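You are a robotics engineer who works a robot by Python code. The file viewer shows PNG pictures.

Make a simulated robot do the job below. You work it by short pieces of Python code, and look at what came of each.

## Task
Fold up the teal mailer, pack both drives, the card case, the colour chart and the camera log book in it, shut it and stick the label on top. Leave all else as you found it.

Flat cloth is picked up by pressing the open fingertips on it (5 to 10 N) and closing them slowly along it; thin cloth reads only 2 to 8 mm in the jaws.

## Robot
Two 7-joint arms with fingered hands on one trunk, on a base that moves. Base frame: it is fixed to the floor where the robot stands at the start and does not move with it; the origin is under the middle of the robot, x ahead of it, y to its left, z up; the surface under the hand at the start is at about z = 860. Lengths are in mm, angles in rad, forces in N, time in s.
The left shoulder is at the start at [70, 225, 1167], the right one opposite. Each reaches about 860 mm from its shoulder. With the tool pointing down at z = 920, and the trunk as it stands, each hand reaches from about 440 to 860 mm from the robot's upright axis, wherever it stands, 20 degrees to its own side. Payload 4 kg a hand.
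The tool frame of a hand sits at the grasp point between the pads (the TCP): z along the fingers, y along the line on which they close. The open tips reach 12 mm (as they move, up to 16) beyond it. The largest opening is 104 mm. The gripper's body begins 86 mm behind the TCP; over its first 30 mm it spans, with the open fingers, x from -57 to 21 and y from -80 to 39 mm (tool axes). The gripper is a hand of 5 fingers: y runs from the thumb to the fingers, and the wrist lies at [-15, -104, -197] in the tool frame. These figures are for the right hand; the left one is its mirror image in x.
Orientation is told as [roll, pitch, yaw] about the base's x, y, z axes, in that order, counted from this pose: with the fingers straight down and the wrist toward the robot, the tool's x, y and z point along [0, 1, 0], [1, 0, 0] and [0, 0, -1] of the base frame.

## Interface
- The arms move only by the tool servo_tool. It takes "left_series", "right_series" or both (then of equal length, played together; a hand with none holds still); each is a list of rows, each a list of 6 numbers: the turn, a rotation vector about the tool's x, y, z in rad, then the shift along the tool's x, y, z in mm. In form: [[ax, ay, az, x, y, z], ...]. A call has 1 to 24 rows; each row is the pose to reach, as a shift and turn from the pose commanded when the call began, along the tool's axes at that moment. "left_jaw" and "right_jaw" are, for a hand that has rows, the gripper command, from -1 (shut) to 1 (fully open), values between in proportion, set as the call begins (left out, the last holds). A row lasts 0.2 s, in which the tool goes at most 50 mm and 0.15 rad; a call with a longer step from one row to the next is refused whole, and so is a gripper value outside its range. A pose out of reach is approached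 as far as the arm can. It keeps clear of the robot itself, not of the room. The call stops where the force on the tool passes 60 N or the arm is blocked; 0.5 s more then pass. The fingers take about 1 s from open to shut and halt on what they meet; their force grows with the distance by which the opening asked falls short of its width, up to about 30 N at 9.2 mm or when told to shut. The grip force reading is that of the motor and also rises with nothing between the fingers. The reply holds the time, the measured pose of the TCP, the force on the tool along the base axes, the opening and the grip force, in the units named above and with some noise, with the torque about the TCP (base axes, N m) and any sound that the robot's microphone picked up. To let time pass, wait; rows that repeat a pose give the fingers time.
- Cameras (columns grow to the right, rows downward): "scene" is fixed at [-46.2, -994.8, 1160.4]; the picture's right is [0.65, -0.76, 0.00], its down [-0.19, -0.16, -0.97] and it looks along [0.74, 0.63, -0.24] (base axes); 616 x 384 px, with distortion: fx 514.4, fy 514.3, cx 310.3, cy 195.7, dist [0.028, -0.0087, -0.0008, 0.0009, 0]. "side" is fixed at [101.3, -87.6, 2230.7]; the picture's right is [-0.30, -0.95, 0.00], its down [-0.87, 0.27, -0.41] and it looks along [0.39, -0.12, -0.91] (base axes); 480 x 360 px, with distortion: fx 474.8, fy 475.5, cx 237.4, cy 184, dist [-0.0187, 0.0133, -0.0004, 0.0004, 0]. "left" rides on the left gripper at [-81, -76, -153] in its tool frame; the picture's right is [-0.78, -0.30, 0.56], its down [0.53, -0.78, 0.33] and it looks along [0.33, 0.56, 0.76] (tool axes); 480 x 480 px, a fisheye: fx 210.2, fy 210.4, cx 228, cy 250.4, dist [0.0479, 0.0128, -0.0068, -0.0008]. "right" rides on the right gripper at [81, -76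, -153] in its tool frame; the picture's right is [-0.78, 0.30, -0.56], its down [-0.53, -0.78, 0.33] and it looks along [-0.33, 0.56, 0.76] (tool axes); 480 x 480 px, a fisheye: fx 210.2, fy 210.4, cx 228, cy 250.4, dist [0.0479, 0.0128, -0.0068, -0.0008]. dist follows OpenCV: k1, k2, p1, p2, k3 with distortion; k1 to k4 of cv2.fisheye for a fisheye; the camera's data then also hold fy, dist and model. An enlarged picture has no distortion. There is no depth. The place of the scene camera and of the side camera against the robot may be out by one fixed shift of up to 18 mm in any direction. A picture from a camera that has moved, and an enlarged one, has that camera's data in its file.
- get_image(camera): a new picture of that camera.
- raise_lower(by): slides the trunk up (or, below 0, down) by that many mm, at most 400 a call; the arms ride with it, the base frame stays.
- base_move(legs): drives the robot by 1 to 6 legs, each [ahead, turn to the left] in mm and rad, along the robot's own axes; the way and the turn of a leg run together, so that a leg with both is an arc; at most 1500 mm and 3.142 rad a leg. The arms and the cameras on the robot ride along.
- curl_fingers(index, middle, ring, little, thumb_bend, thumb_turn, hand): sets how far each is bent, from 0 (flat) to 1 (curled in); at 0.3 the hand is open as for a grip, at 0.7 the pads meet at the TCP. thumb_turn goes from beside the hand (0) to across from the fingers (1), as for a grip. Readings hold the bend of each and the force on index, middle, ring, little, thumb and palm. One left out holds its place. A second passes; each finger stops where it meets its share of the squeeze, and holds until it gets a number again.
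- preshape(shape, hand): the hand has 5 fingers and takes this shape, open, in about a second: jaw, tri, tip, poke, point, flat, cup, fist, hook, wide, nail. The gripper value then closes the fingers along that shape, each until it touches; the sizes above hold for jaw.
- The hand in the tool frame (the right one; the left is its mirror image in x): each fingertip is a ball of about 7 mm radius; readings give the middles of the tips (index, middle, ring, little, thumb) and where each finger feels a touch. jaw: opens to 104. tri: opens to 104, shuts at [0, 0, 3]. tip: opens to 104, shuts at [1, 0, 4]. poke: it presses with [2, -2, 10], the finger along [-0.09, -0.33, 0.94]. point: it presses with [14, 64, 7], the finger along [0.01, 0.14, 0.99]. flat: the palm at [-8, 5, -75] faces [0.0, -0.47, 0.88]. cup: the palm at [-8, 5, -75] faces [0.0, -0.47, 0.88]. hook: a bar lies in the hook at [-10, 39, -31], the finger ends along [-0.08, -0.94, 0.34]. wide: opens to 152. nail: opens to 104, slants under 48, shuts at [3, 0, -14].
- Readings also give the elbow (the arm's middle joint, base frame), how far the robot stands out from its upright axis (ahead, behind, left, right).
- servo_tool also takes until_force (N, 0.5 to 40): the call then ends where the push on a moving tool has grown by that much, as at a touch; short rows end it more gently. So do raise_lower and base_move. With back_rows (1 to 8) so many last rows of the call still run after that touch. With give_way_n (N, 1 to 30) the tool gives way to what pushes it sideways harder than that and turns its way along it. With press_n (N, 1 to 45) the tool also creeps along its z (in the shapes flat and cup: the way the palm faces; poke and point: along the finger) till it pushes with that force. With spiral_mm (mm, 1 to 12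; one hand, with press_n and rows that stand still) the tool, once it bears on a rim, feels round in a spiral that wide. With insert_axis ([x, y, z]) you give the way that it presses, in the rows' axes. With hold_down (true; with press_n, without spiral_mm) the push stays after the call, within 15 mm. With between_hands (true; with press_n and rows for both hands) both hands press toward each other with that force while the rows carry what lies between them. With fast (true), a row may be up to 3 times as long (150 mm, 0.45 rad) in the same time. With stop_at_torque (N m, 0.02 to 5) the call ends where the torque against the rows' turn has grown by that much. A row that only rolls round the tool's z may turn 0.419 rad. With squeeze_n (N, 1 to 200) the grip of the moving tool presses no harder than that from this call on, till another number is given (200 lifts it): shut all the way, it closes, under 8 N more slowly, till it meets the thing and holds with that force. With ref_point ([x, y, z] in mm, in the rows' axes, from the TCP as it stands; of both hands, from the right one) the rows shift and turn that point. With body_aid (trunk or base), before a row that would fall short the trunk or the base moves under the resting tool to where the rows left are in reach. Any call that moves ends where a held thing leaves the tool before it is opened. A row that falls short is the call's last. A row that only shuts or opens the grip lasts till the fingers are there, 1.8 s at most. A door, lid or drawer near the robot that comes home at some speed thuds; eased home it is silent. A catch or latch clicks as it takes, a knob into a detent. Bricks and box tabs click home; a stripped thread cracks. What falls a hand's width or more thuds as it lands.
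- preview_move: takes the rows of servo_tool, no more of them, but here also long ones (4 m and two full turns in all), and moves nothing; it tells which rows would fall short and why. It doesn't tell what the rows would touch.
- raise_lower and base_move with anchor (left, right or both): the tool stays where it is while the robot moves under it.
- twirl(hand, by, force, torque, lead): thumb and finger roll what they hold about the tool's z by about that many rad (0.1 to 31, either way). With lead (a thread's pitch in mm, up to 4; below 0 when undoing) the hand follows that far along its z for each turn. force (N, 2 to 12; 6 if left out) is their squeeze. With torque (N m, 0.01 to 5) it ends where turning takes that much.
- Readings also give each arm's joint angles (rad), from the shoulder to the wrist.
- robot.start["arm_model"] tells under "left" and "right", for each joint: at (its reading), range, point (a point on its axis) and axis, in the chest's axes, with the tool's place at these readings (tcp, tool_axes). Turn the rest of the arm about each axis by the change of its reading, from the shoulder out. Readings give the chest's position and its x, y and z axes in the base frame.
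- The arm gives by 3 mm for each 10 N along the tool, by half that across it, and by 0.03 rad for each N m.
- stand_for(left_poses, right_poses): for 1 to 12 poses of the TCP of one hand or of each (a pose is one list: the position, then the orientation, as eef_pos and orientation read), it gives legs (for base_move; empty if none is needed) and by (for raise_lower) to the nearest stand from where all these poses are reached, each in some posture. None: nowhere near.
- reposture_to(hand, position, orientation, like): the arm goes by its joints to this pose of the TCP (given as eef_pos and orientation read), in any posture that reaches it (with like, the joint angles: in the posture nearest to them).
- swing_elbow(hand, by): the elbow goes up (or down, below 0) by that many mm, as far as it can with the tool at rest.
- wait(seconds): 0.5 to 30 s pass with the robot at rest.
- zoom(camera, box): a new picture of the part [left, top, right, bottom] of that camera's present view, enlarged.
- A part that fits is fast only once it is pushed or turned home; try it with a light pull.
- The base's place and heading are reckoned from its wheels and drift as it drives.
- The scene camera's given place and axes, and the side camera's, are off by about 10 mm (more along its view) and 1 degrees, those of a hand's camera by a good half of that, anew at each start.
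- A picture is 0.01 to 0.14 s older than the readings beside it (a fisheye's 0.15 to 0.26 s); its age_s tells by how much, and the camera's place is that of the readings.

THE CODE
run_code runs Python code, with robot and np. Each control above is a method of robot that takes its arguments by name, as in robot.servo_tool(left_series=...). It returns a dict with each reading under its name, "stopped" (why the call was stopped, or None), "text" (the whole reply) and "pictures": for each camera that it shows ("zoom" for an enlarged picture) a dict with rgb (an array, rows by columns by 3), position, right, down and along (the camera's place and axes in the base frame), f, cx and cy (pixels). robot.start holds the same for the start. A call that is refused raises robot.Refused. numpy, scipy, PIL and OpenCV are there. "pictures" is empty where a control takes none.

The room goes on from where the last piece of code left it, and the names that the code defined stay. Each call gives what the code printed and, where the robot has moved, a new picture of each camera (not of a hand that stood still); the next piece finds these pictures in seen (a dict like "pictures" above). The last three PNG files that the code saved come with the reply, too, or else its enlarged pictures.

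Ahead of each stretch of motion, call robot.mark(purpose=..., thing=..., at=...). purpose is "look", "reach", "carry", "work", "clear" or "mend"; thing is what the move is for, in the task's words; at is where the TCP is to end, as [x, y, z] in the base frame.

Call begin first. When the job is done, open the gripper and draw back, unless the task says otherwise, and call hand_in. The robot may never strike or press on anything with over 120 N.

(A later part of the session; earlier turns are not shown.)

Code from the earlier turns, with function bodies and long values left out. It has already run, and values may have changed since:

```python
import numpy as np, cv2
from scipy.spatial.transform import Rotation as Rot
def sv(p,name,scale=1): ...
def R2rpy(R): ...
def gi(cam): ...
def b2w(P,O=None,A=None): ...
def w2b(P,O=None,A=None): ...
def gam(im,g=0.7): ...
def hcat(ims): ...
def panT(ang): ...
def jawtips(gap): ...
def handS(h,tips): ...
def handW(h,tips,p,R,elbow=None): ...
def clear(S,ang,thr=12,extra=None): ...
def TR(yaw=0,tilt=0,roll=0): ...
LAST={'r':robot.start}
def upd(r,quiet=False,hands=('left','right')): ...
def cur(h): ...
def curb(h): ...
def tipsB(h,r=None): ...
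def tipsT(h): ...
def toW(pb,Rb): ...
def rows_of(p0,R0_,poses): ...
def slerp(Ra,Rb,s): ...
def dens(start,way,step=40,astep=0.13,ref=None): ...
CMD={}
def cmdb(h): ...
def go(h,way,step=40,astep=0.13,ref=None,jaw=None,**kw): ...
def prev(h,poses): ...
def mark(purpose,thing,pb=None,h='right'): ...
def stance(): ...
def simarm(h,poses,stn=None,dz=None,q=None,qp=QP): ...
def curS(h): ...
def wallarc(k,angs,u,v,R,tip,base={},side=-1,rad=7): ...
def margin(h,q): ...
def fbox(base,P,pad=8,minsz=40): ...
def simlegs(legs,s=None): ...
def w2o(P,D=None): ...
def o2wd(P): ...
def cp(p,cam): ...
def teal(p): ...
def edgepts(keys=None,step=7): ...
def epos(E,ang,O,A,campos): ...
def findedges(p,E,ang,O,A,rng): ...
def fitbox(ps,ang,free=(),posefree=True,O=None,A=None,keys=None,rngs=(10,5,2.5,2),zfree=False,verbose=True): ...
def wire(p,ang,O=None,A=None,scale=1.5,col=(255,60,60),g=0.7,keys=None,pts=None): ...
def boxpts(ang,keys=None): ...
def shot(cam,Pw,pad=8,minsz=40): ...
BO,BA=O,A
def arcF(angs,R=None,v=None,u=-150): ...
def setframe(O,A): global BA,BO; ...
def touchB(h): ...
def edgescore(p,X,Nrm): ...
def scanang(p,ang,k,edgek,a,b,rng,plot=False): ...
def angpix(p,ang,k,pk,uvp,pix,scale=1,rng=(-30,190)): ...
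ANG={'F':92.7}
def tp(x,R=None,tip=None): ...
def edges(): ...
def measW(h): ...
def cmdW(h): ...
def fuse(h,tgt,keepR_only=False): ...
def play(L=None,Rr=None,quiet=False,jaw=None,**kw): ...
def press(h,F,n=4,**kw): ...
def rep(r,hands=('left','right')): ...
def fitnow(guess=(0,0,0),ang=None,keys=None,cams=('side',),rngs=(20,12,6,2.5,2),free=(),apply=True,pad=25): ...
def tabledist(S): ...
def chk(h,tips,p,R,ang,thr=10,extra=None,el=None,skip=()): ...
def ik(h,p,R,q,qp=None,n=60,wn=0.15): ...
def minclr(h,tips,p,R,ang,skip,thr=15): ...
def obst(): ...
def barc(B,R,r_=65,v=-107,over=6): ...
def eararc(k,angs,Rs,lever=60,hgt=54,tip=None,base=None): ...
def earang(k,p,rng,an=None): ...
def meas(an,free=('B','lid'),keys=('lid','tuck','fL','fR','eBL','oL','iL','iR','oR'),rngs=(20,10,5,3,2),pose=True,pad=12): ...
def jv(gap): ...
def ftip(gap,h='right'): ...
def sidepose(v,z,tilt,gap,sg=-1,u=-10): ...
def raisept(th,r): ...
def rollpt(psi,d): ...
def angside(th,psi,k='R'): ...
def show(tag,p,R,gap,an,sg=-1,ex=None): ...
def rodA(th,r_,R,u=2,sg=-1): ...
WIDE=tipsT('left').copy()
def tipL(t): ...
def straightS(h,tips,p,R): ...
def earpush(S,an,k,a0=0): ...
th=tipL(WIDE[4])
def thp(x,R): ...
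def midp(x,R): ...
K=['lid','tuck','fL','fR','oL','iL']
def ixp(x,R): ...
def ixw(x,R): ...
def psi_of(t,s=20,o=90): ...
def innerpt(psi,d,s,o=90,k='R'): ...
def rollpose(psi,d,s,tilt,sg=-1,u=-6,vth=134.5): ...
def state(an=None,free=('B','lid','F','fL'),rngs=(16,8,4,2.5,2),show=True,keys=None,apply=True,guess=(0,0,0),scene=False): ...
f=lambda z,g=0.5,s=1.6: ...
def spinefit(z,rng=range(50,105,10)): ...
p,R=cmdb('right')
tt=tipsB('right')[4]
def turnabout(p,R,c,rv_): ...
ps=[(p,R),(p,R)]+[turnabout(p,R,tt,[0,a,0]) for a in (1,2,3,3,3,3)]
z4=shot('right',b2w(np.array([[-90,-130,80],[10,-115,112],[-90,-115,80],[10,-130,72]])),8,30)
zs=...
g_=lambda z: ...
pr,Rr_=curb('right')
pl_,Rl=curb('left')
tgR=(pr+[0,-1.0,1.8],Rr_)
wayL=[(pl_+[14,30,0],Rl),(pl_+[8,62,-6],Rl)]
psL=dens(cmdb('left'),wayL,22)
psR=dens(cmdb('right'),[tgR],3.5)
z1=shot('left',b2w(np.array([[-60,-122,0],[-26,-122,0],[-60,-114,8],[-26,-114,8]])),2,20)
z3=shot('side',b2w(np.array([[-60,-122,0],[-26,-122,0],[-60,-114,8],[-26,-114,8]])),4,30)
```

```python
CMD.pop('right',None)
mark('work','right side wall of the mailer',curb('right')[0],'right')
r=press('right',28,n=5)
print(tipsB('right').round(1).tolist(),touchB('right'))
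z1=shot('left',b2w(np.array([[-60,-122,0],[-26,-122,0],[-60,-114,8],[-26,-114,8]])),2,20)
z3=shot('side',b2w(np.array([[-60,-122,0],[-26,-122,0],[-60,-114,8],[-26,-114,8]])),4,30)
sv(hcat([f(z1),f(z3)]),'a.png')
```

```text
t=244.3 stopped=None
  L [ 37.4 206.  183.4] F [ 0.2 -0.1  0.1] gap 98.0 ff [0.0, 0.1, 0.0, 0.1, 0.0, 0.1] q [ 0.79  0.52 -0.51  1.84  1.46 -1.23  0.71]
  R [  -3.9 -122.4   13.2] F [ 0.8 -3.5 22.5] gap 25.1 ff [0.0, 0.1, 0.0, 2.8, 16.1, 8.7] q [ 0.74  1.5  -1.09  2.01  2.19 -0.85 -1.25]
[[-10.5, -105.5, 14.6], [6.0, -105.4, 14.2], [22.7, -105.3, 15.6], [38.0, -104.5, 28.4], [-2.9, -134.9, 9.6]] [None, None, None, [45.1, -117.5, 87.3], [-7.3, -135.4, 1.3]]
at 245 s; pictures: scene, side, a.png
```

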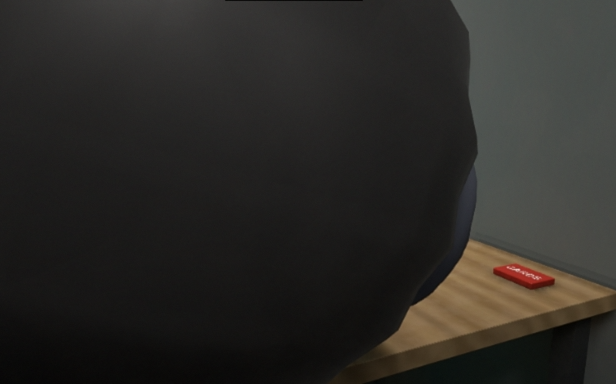

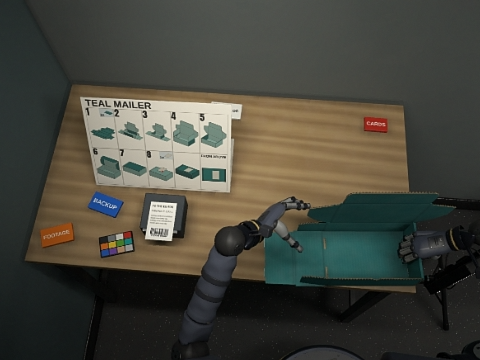

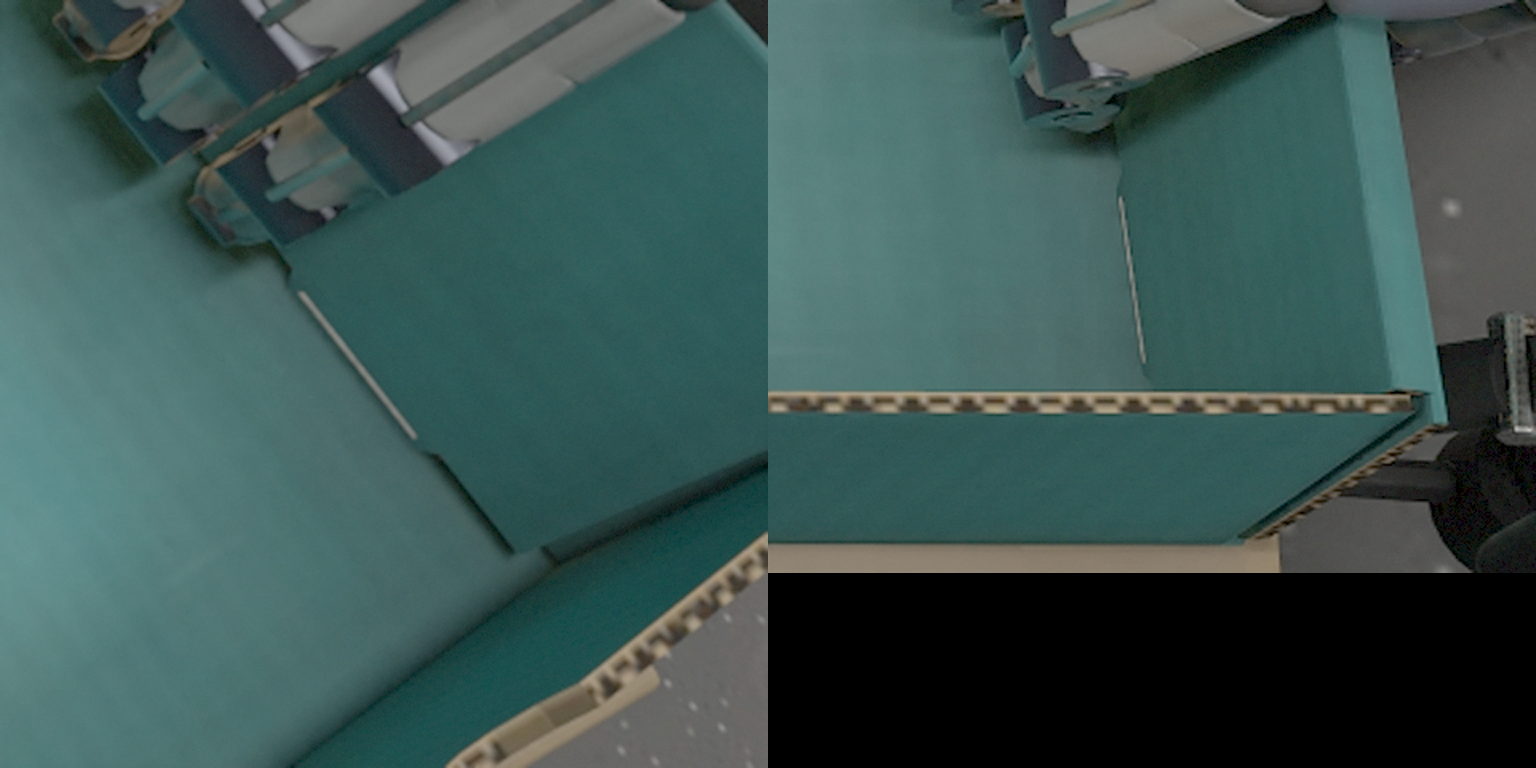

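```python
CMD.pop('right',None)
p,R=cmdb('right'); c=np.array([40,-119,87.])
ps=[turnabout(p,R,c,[0,a,0]) for a in (2,4,6,7.5,7.5,7.5,7.5,7.5,7.5)]
r=play(None,ps,jaw={'right':-1},squeeze_n=6,press_n=40)
print(tipsB('right').round(1).tolist(),touchB('right'),r['right_wrist_torque'])
z1=shot('left',b2w(np.array([[-60,-122,0],[-26,-122,0],[-60,-114,8],[-26,-114,8]])),2,20)
z3=shot('side',b2w(np.array([[-60,-122,0],[-26,-122,0],[-60,-114,8],[-26,-114,8]])),4,30)
sv(hcat([f(z1),f(z3)]),'a.png')
```

```text
t=249.2 stopped=None
  L [ 36.9 206.3 183.9] F [-0.1 -0.1  0.1] gap 98.0 ff [0.1, 0.0, 0.0, 0.1, 0.0, 0.1] q [ 0.79  0.52 -0.51  1.84  1.46 -1.23  0.71]
  R [ -10.2 -119.9   14.4] F [ 5.7 -4.2 37.9] gap 8.0 ff [3.1, 6.3, 1.4, 0.9, 25.8, 15.3] q [ 0.74  1.48 -1.09  1.98  2.22 -0.91 -1.2 ]
  > heard: click, click
[[-17.4, -112.6, 12.2], [-0.1, -110.7, 11.9], [16.1, -113.2, 11.9], [33.1, -102.3, 25.9], [-5.3, -132.3, 9.6]] [[-16.8, -117.8, 12.3], [3.5, -112.3, 3.7], [17.0, -118.1, 12.6], [45.7, -117.0, 85.3], [-8.4, -132.7, 2.6]] [-0.64, -1.01, 0.07]
at 250 s; pictures: scene, right, side, a.png
```

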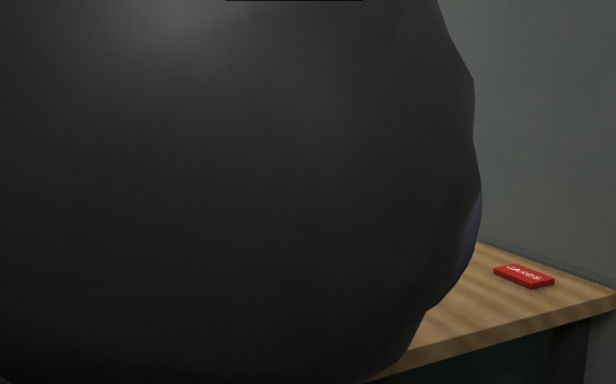

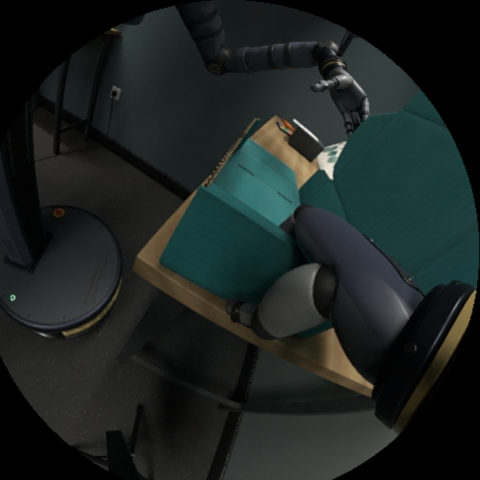

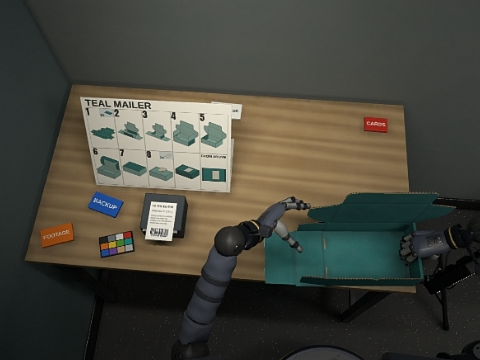

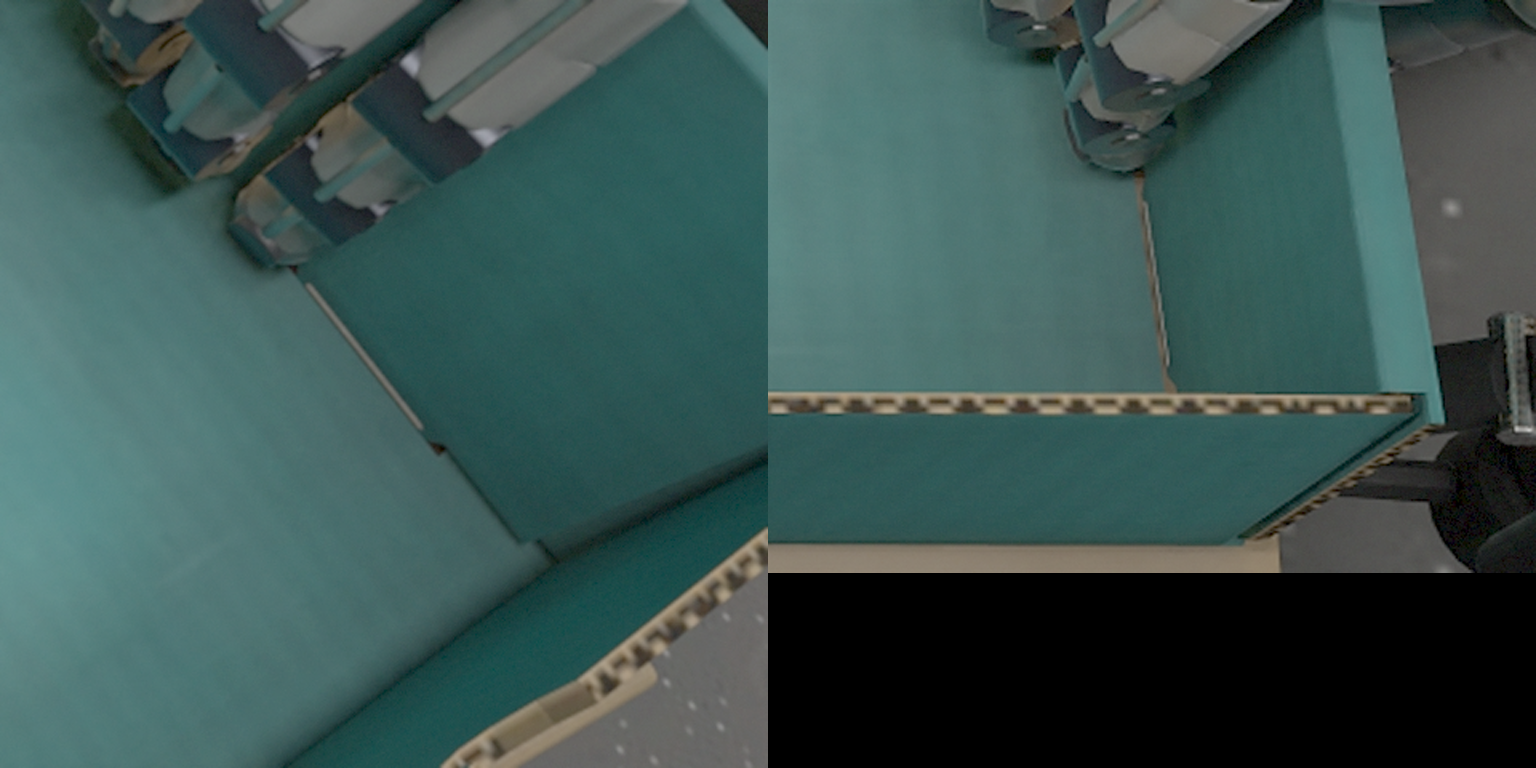

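```python
ANG.update(oR=90,sR=90,iR=90,eFR=90,eBR=90)
ps=state({**ANG,'lid':6,'fL':2},free=('B','lid','F','fL','tuck','fR'),rngs=(16,8,4,2.5,2))
pl=cp(gi('left'),'left')
a2,O2,A2=fitbox([pl],ANG,free=('B','lid','F','fL','tuck'),keys=K+['F','eBL','eFL'],rngs=(12,6,4,2.5,2))
a3,O3,A3=fitbox([pl,ps[0]],ANG,free=('B','lid','F','fL','tuck','fR'),keys=K+['F','eBL','eFL'],rngs=(12,6,4,2.5,2))
fu,rv=edges(); print('edges',[round(fu(v),1) for v in (-126,0,126,209,290)],rv(-80),rv(0),rv(80), BO, np.degrees(BA))
sv(hcat([wire(ps[0],ANG,scale=1.8),wire(pl,a2,O2,A2,1.7,pts=tipsB('left'))]),'a.png')
zl=shot('left',b2w(np.array([[-100,120,0],[-60,120,0],[-100,310,0],[-40,310,0]])),10); zs_=shot('side',b2w(np.array([[-100,120,0],[-60,120,0],[-100,310,0],[-40,310,0]])),10)
sv(hcat([f(zl,0.6),f(zs_,0.6)]),'b.png')
```

```text
fit: shift(box) [-0.1 -1.1  0. ] turn 0.02 {'B': (89.2, 0), 'lid': (3.5, 1), 'F': (91.7, 34), 'fL': (0.9, 28), 'tuck': (-0.9, 48), 'fR': (-1.8, 27)} n 212 med 0.29
   moved [-0.1 -1.1] 0.02 deg
fit: shift(box) [ 4.5 -0.5  0. ] turn -0.40 {'B': (89.7, 0), 'lid': (1.6, 1), 'F': (94.3, 35), 'fL': (1.3, 28), 'tuck': (6.2, 45)} n 200 med 0.51
fit: shift(box) [-1.2 -0.1  0. ] turn -0.32 {'B': (87.7, 0), 'lid': (2.9, 1), 'F': (98.2, 35), 'fL': (4.0, 56), 'tuck': (6.0, 93), 'fR': (-0.6, 54)} n 366 med 0.91
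edges [np.float64(-99.5), np.float64(-89.5), np.float64(-79.4), np.float64(-72.8), np.float64(-66.4)] -131.41636116498046 -137.7008570216689 -143.98535287835733 [ 349.9 -537.1  859.7] -17.379191576524466
at 256 s; pictures: a.png, b.png
```

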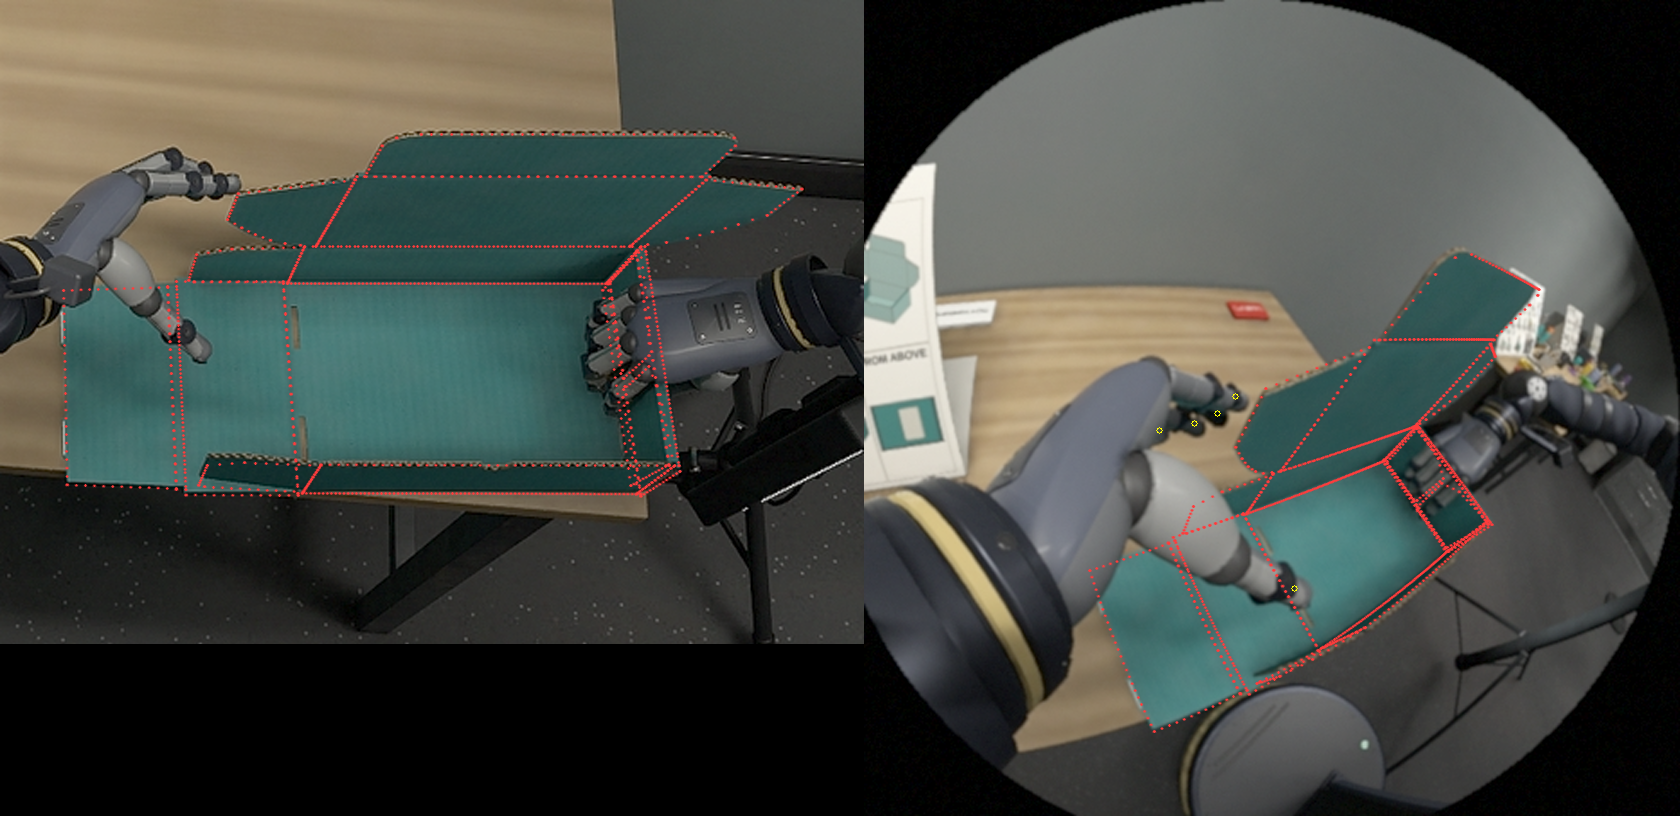

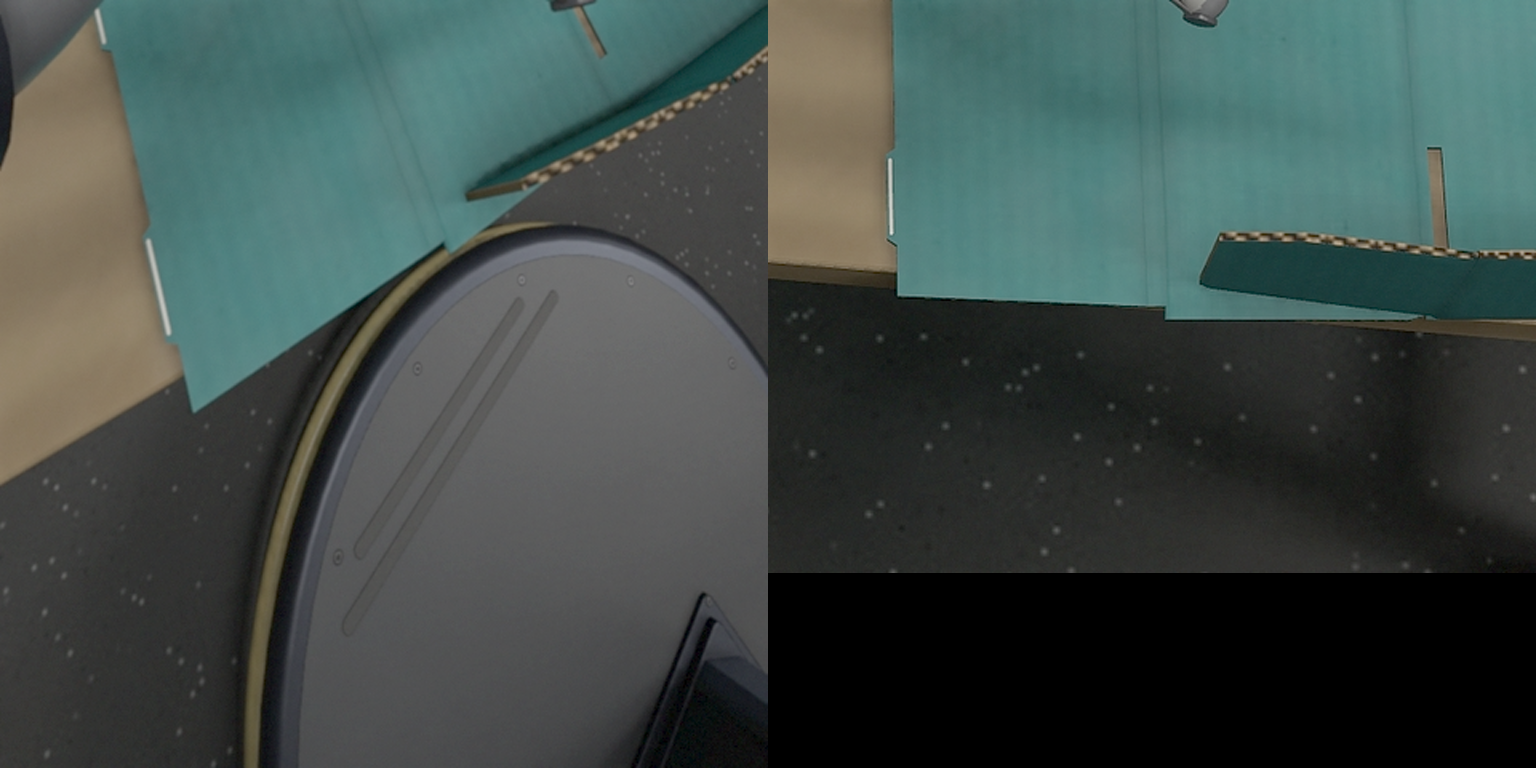

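```python
ANG.update(tuck=0,fR=0,fL=1,F=91,B=89.3,eFL=6,eBL=0)
CMD.clear()
print(cmdb('right')[0],np.degrees(R2rpy(curb('right')[1])))
RR0=TR(90,0,0)
wayR=[(np.array([-8,-122,40.]),TR(91,4,-3),22),(np.array([-8,-121,98.]),TR(90,2,0)),(np.array([-8,-92,112.]),RR0),(np.array([-8,-54,100.]),RR0),(np.array([-8,-48,24.]),RR0)]
psR=dens(cmdb('right'),wayR,38,0.1)
wayL=[(np.array([10,222,160.]),TR(-4,0,-45)),thp((-112,174,100),TR(10,2,-22)),thp((-110,168,68),TR(14,2,-15))]
psL=dens(cmdb('left'),wayL,30,0.1)
print(len(psR),len(psL))
smR=simarm('right',psR); smL=simarm('left',psL)
for (p,R),(q,e,el) in zip(psR,smR): print('R',p.round(),q.round(2),round(e,1),chk('right',jawtips(40),p,R,ANG,6,None,el)[:3])
for (p,R),(q,e,el) in zip(psL,smL): print('L',p.round(),q.round(2),round(e,1),clear(straightS('left',WIDE,p,R),ANG,12)[:3])
way2=[thp((-66,164,66),TR(19,2,-15)),thp((-66,163,66),TR(8,2,-15)),midp((0,160,66),TR(2,0,-18))]
ps2=dens(psL[-1],way2,17,0.08,ref=th)
for p,R in ps2:
    S=straightS('left',WIDE,p,R); t=WIDE*[-1,1,1]@R.T+p
    e1=earpush(S,ANG,'eFL'); e2=earpush(S,ANG,'eBL'); an={**ANG,'eFL':e1[0],'eBL':e2[0]}
    print(t[4].round(),t[0].round(),t[1].round(),e1,e2,[c for c in clear(S,an,10) if c[2][0]!='e'][:2])
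```

```text
[ -11.6 -117.1    3.1] [  6.4 -10.7  91.3]
11 10
R [ -10. -119.   15.] [ 0.7  1.5 -1.1  2.   2.2 -0.9 -1.1] 0.0 [(0.4, 'palm', 'iR'), (0.4, 'palm', 'sR'), (2.9, 'palm', 'oR')]
R [  -9. -120.   28.] [ 0.7  1.5 -1.   2.1  2.1 -0.8 -1.1] 0.0 []
R [  -8. -122.   40.] [ 0.7  1.6 -1.   2.2  2.  -0.8 -1. ] 0.0 []
R [  -8. -122.   69.] [ 0.8  1.6 -0.9  2.2  2.  -0.9 -0.9] 0.0 []
R [  -8. -121.   98.] [ 0.8  1.6 -0.9  2.2  2.  -1.  -0.8] 0.0 []
R [ -8. -92. 112.] [ 0.9  1.4 -0.8  2.2  1.9 -1.1 -0.6] 0.0 []
R [ -8. -73. 106.] [ 0.9  1.4 -0.8  2.2  1.8 -1.1 -0.6] 0.0 []
R [ -8. -54. 100.] [ 0.9  1.3 -0.8  2.2  1.8 -1.2 -0.5] 0.0 []
R [ -8. -52.  75.] [ 0.8  1.3 -0.8  2.2  1.7 -1.1 -0.5] 0.0 []
R [ -8. -50.  49.] [ 0.8  1.3 -0.9  2.2  1.7 -1.1 -0.5] 0.0 []
R [ -8. -48.  24.] [ 0.7  1.2 -0.9  2.2  1.6 -1.  -0.6] 0.0 []
L [ 28. 212. 176.] [ 0.8  0.6 -0.6  1.9  1.4 -1.2  0.8] 0.0 []
L [ 19. 217. 168.] [ 0.8  0.7 -0.6  2.   1.4 -1.1  0.8] 0.0 []
L [ 10. 222. 160.] [ 0.8  0.7 -0.7  2.1  1.3 -1.1  0.9] 0.0 []
L [  2. 214. 146.] [ 0.8  0.8 -0.8  2.1  1.2 -1.1  1.1] 0.0 []
L [ -6. 207. 132.] [ 0.9  0.7 -0.8  2.2  1.  -1.2  1.2] 0.0 []
L [-13. 199. 118.] [ 0.9  0.7 -0.9  2.3  0.9 -1.3  1.3] 0.0 []
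L [-21. 191. 104.] [ 0.9  0.7 -1.   2.3  0.7 -1.4  1.4] 0.0 []
L [-29. 184.  90.] [ 0.9  0.6 -1.1  2.3  0.6 -1.5  1.4] 0.0 []
L [-29. 184.  74.] [ 0.9  0.6 -1.1  2.3  0.6 -1.6  1.5] 0.0 []
L [-28. 185.  57.] [ 0.9  0.5 -1.2  2.3  0.5 -1.6  1.5] 0.0 []
[-95. 167.  67.] [ 65. 206.  74.] [ 60. 221.  69.] (np.float64(4.0), 'lever 49 h 83 n -8') (0, '') []
[-81. 165.  67.] [ 79. 209.  73.] [ 73. 225.  68.] (np.float64(21.0), 'lever 49 h 83 n -8') (0, '') []
[-66. 164.  66.] [ 92. 213.  72.] [ 86. 228.  67.] (np.float64(37.0), 'lever 51 h 80 n -9') (0, '') []
[-66. 164.  66.] [ 95. 202.  72.] [ 89. 218.  67.] (np.float64(38.0), 'lever 50 h 80 n -9') (0, '') []
[-66. 163.  66.] [ 97. 191.  72.] [ 92. 207.  67.] (np.float64(39.0), 'lever 50 h 80 n -9') (0, '') []
[-66. 163.  66.] [ 98. 181.  72.] [ 95. 197.  67.] (np.float64(40.0), 'lever 50 h 82 n -9') (np.float64(2.0), 'lever 58 h 82 n -7') []
[-74. 162.  66.] [ 91. 170.  69.] [ 88. 186.  64.] (np.float64(34.0), 'lever 46 h 82 n -9') (np.float64(16.0), 'lever 49 h 84 n -7') []
[-83. 161.  65.] [ 83. 159.  67.] [ 81. 175.  61.] (np.float64(27.0), 'lever 43 h 83 n -9') (np.float64(33.0), 'lever 42 h 83 n -8') []
at 256 s; pictures: none, as the robot has not moved
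```

```python
wayR=[(np.array([-8,-122,40.]),TR(91,4,-3),22),(np.array([-8,-121,102.]),TR(90,2,0)),(np.array([-8,-92,116.]),RR0),(np.array([-8,-54,100.]),RR0),(np.array([-8,-48,30.]),RR0)]
psR=dens(cmdb('right'),wayR,38,0.1)
mark('reach','floor and left ears of the mailer',wayR[-1][0],'right')
r=play(psL,psR,jaw={'right':jv(42),'left':1},squeeze_n=200)
print(tipsB('right').round(1).tolist()); print(tipsB('left').round(1).tolist())
if not r['stopped']:
    CMD.pop('right',None)
    r=go('right',[(np.array([-8,-48,8.]),RR0)],step=5,until_force=6)
    CMD.pop('right',None)
    r=press('right',22,n=3,hold_down=True)
    print(touchB('right'))
_=state(free=('B','lid','F'),keys=K+['F','eBL'])
```

```text
t=258.8 stopped=None
  L [-25.5 179.9  57.5] F [-0.5 -0.3  0.4] gap 151.3 ff [0.1, 0.0, 0.0, 0.1, 0.0, 0.0] q [ 0.78  0.46 -1.02  2.29  0.42 -1.71  1.35]
  R [-12.1 -48.9  19.9] F [-0.5 -0.5 -0.5] gap 41.3 ff [0.0, 0.1, 0.0, 0.1, 0.0, 0.0] q [ 0.81  1.26 -1.01  2.17  1.64 -1.   -0.56]
[[-18.5, -21.2, 15.5], [-1.5, -20.9, 15.5], [15.4, -20.1, 19.2], [30.8, -16.8, 30.3], [-12.0, -77.4, 17.0]]
[[54.4, 198.3, 75.3], [50.4, 213.4, 69.5], [47.2, 231.4, 69.4], [34.0, 249.6, 82.6], [-108.9, 163.2, 69.9]]
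t=260.0 stopped=stopped in row 3 (right hand): the force on the tool changed by as much as was asked; the commanded pose now lies on the row's line, as far along as the tool got
  L [-25.9 180.3  57.9] F [-0.1  0.4  0.3] gap 151.3 ff [0.0, 0.1, 0.0, 0.0, 0.0, 0.0] q [ 0.79  0.46 -1.02  2.29  0.43 -1.72  1.35]
  R [ -9.6 -47.1  15.7] F [ 0.1 -0.4  0.2] gap 41.7 ff [0.1, 0.5, 0.0, 0.0, 0.0, 0.1] q [ 0.85  1.27 -1.07  2.17  1.63 -0.96 -0.56]
t=260.9 stopped=None
  L [-27.4 181.3  57. ] F [ 0.2  0.  -0.3] gap 151.3 ff [0.0, 0.1, 0.1, 0.1, 0.0, 0.0] q [ 0.79  0.46 -1.02  2.29  0.43 -1.71  1.35]
  R [-11.3 -47.3  13.8] F [-0.3 -0.6 14. ] gap 43.6 ff [11.2, 0.8, 0.0, 0.0, 8.9, 0.1] q [ 0.85  1.27 -1.07  2.16  1.63 -0.95 -0.57]
[[-21.6, -18.6, 1.7], [-2.1, -20.5, 2.0], None, None, [-14.2, -79.8, 2.0]]
fit: shift(box) [ 1.5 -3.3  0. ] turn -0.15 {'B': (91.2, 0), 'lid': (1.2, 1), 'F': (89.3, 30)} n 192 med 0.38
   moved [ 1.5 -3.3] -0.15 deg
at 261 s; pictures: scene, right, left, side, a.png
```

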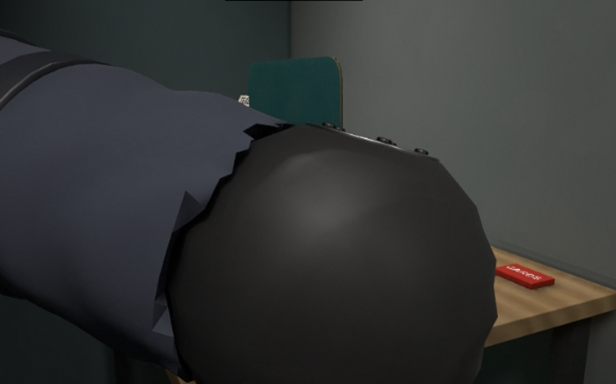

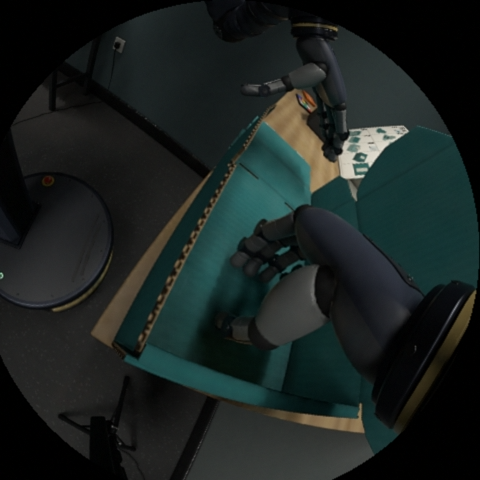

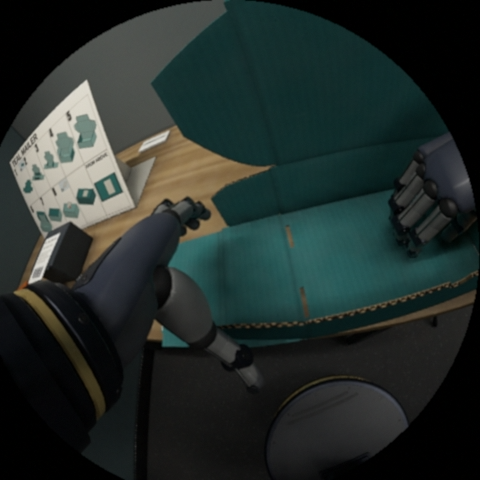

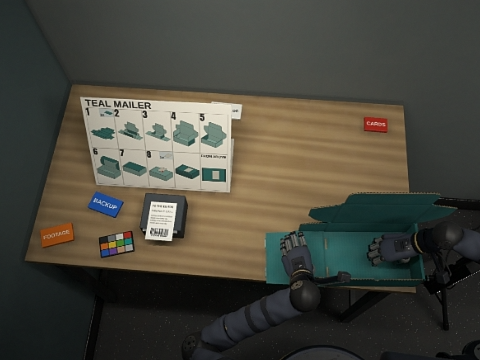

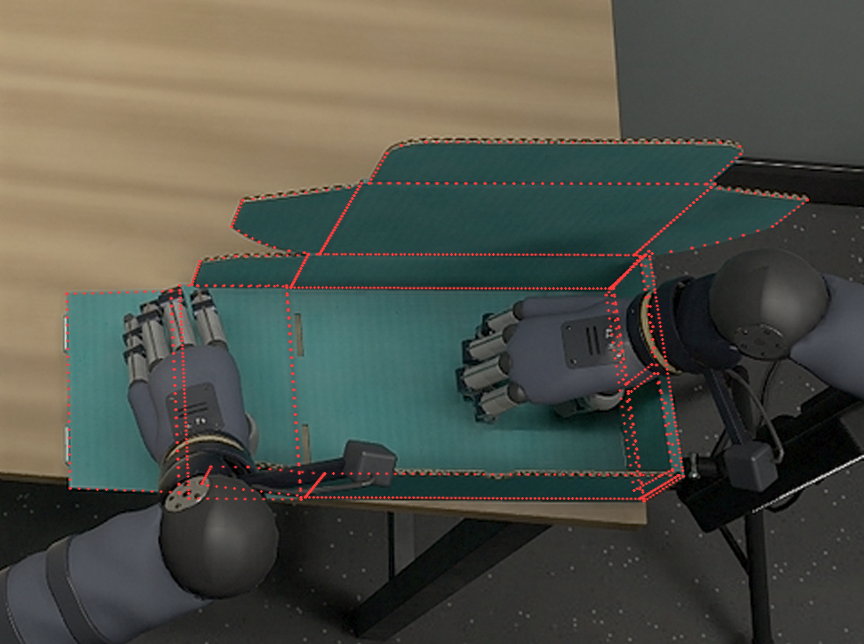

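```python
def measW(h):
    r=LAST['r']; p,R=cur(h); F=np.array(r.get(h+'_mean force',r[h+'_wrist_force'])); T=np.array(r[h+'_wrist_torque'])
    if np.linalg.norm(F)<1.5: return p,R
    return p-R@((R.T@F)*[.2,.2,.55]),Rot.from_rotvec(-0.03*T).as_matrix()@R
CMD.pop('left',None)
way2=[thp((-64,164,66),TR(19,2,-15)),thp((-64,163,66),TR(8,2,-15)),midp((1,160,65),TR(2,0,-18))]
ps2=dens(cmdb('left'),way2,17,0.08,ref=th)
mark('work','left ears of the mailer',way2[-1][0],'left')
r=play(ps2,None)
print(tipsB('left').round(1).tolist(),touchB('left'))
zl=shot('left',b2w(np.array([[-110,100,0],[110,100,90],[110,210,90],[-110,210,90]])),6)
zr=shot('right',b2w(np.array([[-110,100,0],[110,100,90],[110,210,90],[-110,210,90]])),6)
sv(hcat([f(zl,.55),f(zr,.55)]),'a.png')
```

```text
t=263.1 stopped=None
  L [  1.3 158.6  52.9] F [0.3 1.7 2.4] gap 151.3 ff [1.4, 0.0, 0.1, 0.0, 1.4, 0.1] q [ 0.81  0.43 -0.99  2.12  0.59 -1.49  1.13]
  R [-12.6 -43.6  14.1] F [-0.1 -1.6 23.3] gap 42.5 ff [3.4, 8.1, 0.0, 0.0, 11.8, 0.0] q [ 0.84  1.26 -1.07  2.16  1.62 -0.95 -0.58]
[[84.2, 160.5, 69.3], [82.9, 175.3, 62.0], [83.7, 193.6, 61.0], [75.1, 214.9, 73.3], [-83.2, 159.9, 67.0]] [[76.0, 162.0, 79.7], None, None, None, [-55.0, 161.7, 78.8]]
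at 263 s; pictures: scene, left, side, a.png
```

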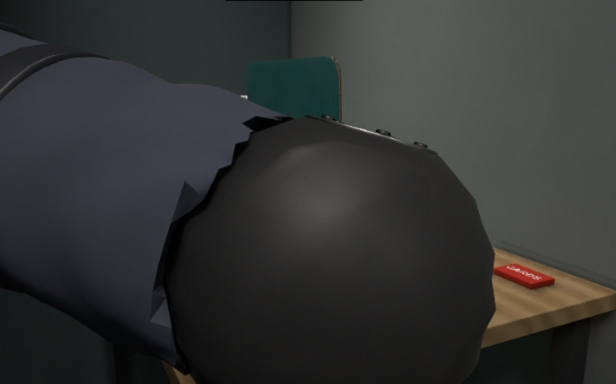

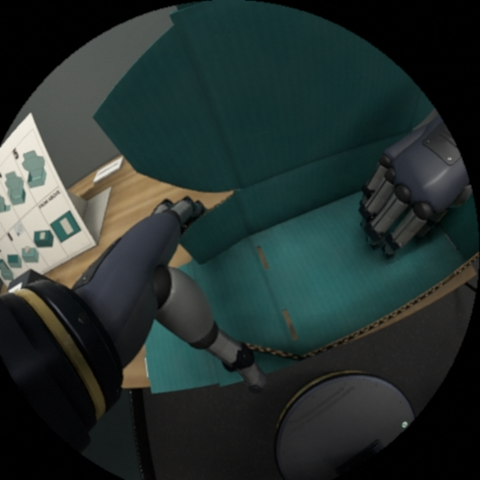

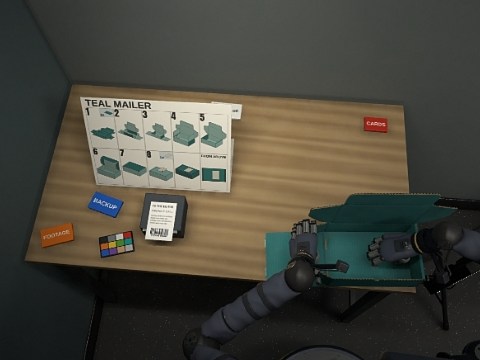

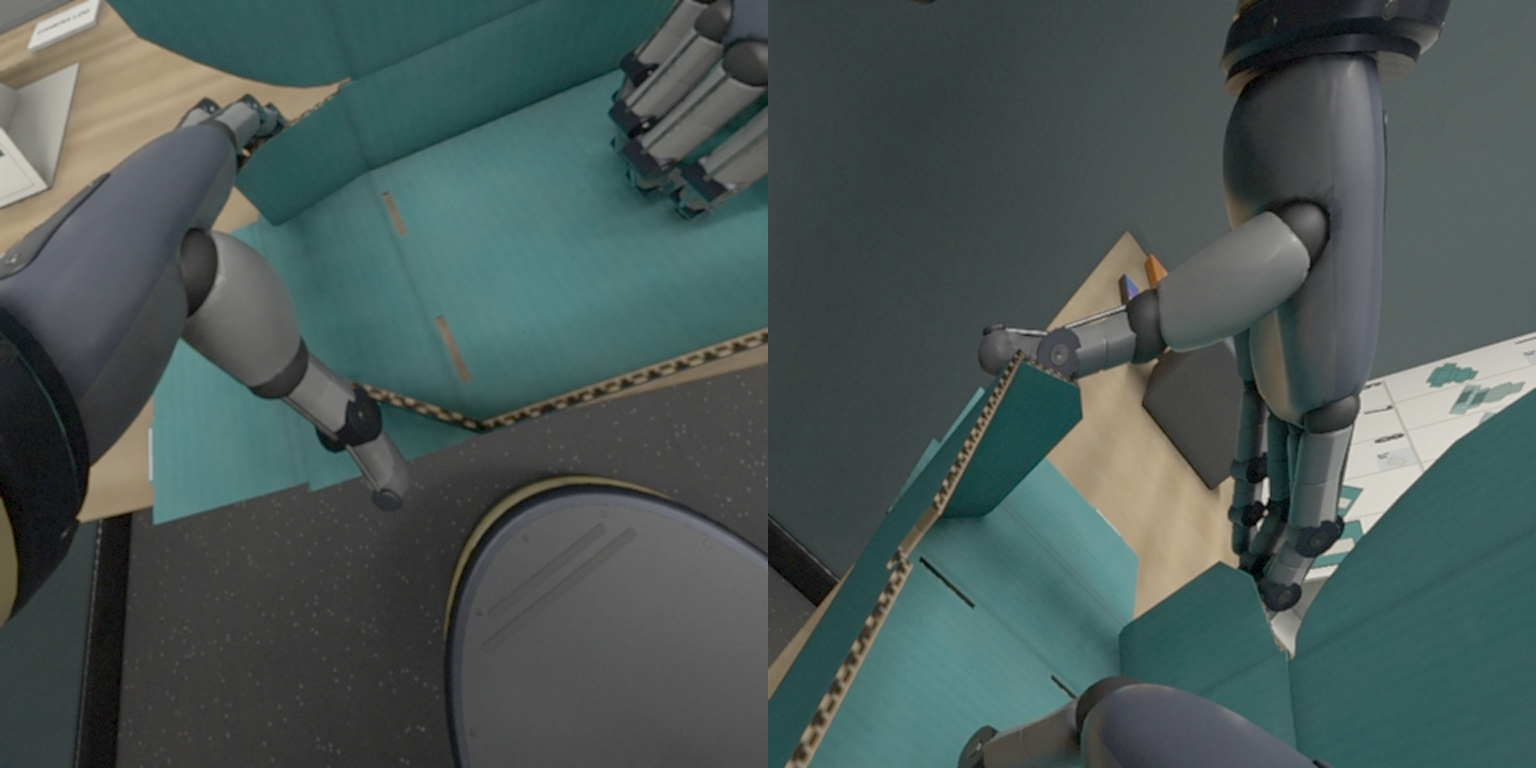

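```python
g=50; tj=jawtips(g); mid=(tipL(tj[0])+tipL(tj[4]))/2
def midj(x,R): return (np.array(x,float)-R@mid,R)
Re=TR(2,0,-24)
way=[(cmdb('left')[0]+[0,-2,1],TR(2,0,-20),1.2),midj((1,138,56),Re)+(9,),midj((1,101,56),Re)+(10,)]
ps=dens(cmdb('left'),way,10,0.05)
ex={'R':np.vstack(list(curS('right').values()))}
for p,R in ps:
    S=handW('left',tj,p,R); t=tj*[-1,1,1]@R.T+p
    S2={k.replace('_tip',''):np.vstack([S[k.replace('_tip','')],S[k]]) for k in S if k.endswith('_tip')}
    e1=earpush(S2,ANG,'eFL'); e2=earpush(S2,ANG,'eBL'); an={**ANG,'eFL':e1[0],'eBL':e2[0]}
    print(t[4].round(),t[0].round(),e1,e2,[c for c in clear(S,an,12,ex) if c[2][0]!='e'][:2])
mark('work','left ears of the mailer',way[-1][0],'left')
r=play(ps,None,jaw={'left':g/76-1})
print(tipsB('left').round(1).tolist(),touchB('left'))
zl=shot('left',b2w(np.array([[-110,60,0],[110,60,90],[110,170,90],[-110,170,90]])),6)
zr=shot('right',b2w(np.array([[-110,60,0],[110,60,90],[110,170,90],[-110,170,90]])),6)
sv(hcat([f(zl,.55),f(zr,.55)]),'a.png')
```

```text
[-32. 155.  49.] [ 33. 151.  50.] (np.float64(66.0), 'lever 59 h 47 n -8') (np.float64(68.0), 'lever 54 h 50 n -8') []
[-32. 154.  50.] [ 33. 150.  51.] (np.float64(67.0), 'lever 59 h 48 n -8') (np.float64(69.0), 'lever 54 h 51 n -8') []
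[-32. 147.  53.] [ 34. 143.  54.] (np.float64(74.0), 'lever 55 h 51 n -8') (np.float64(77.0), 'lever 50 h 53 n -8') []
[-32. 140.  55.] [ 34. 136.  57.] (np.float64(81.0), 'lever 53 h 53 n -7') (np.float64(85.0), 'lever 48 h 56 n -8') []
[-32. 131.  55.] [ 34. 127.  57.] (np.float64(92.0), 'lever 50 h 53 n -8') (np.float64(96.0), 'lever 46 h 56 n -8') []
[-32. 121.  55.] [ 34. 118.  57.] (np.float64(102.0), 'lever 50 h 53 n -8') (np.float64(108.0), 'lever 46 h 56 n -8') []
[-32. 112.  55.] [ 34. 108.  57.] (np.float64(112.0), 'lever 51 h 53 n -8') (np.float64(118.0), 'lever 48 h 56 n -8') []
[-32. 103.  55.] [34. 99. 57.] (np.float64(121.0), 'lever 54 h 53 n -8') (np.float64(127.0), 'lever 52 h 56 n -8') []
t=265.9 stopped=None
  L [  1.  105.5  56.7] F [-0.2  1.   0.8] gap 43.4 ff [0.8, 0.1, 0.1, 0.0, 1.0, 0.0] q [ 0.79  0.32 -1.01  2.09  0.54 -1.47  1.2 ]
  R [-12.6 -43.7  14. ] F [-0.2 -1.8 21.8] gap 43.1 ff [17.4, 0.1, 0.0, 0.1, 4.9, 0.0] q [ 0.84  1.27 -1.07  2.16  1.63 -0.94 -0.58]
[[30.5, 99.4, 55.0], [31.1, 115.9, 49.2], [33.7, 131.5, 46.7], [34.3, 150.2, 51.9], [-25.9, 103.4, 54.2]] [[37.6, 94.9, 55.2], None, None, None, [-32.0, 98.8, 53.6]]
at 266 s; pictures: scene, left, side, a.png
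```

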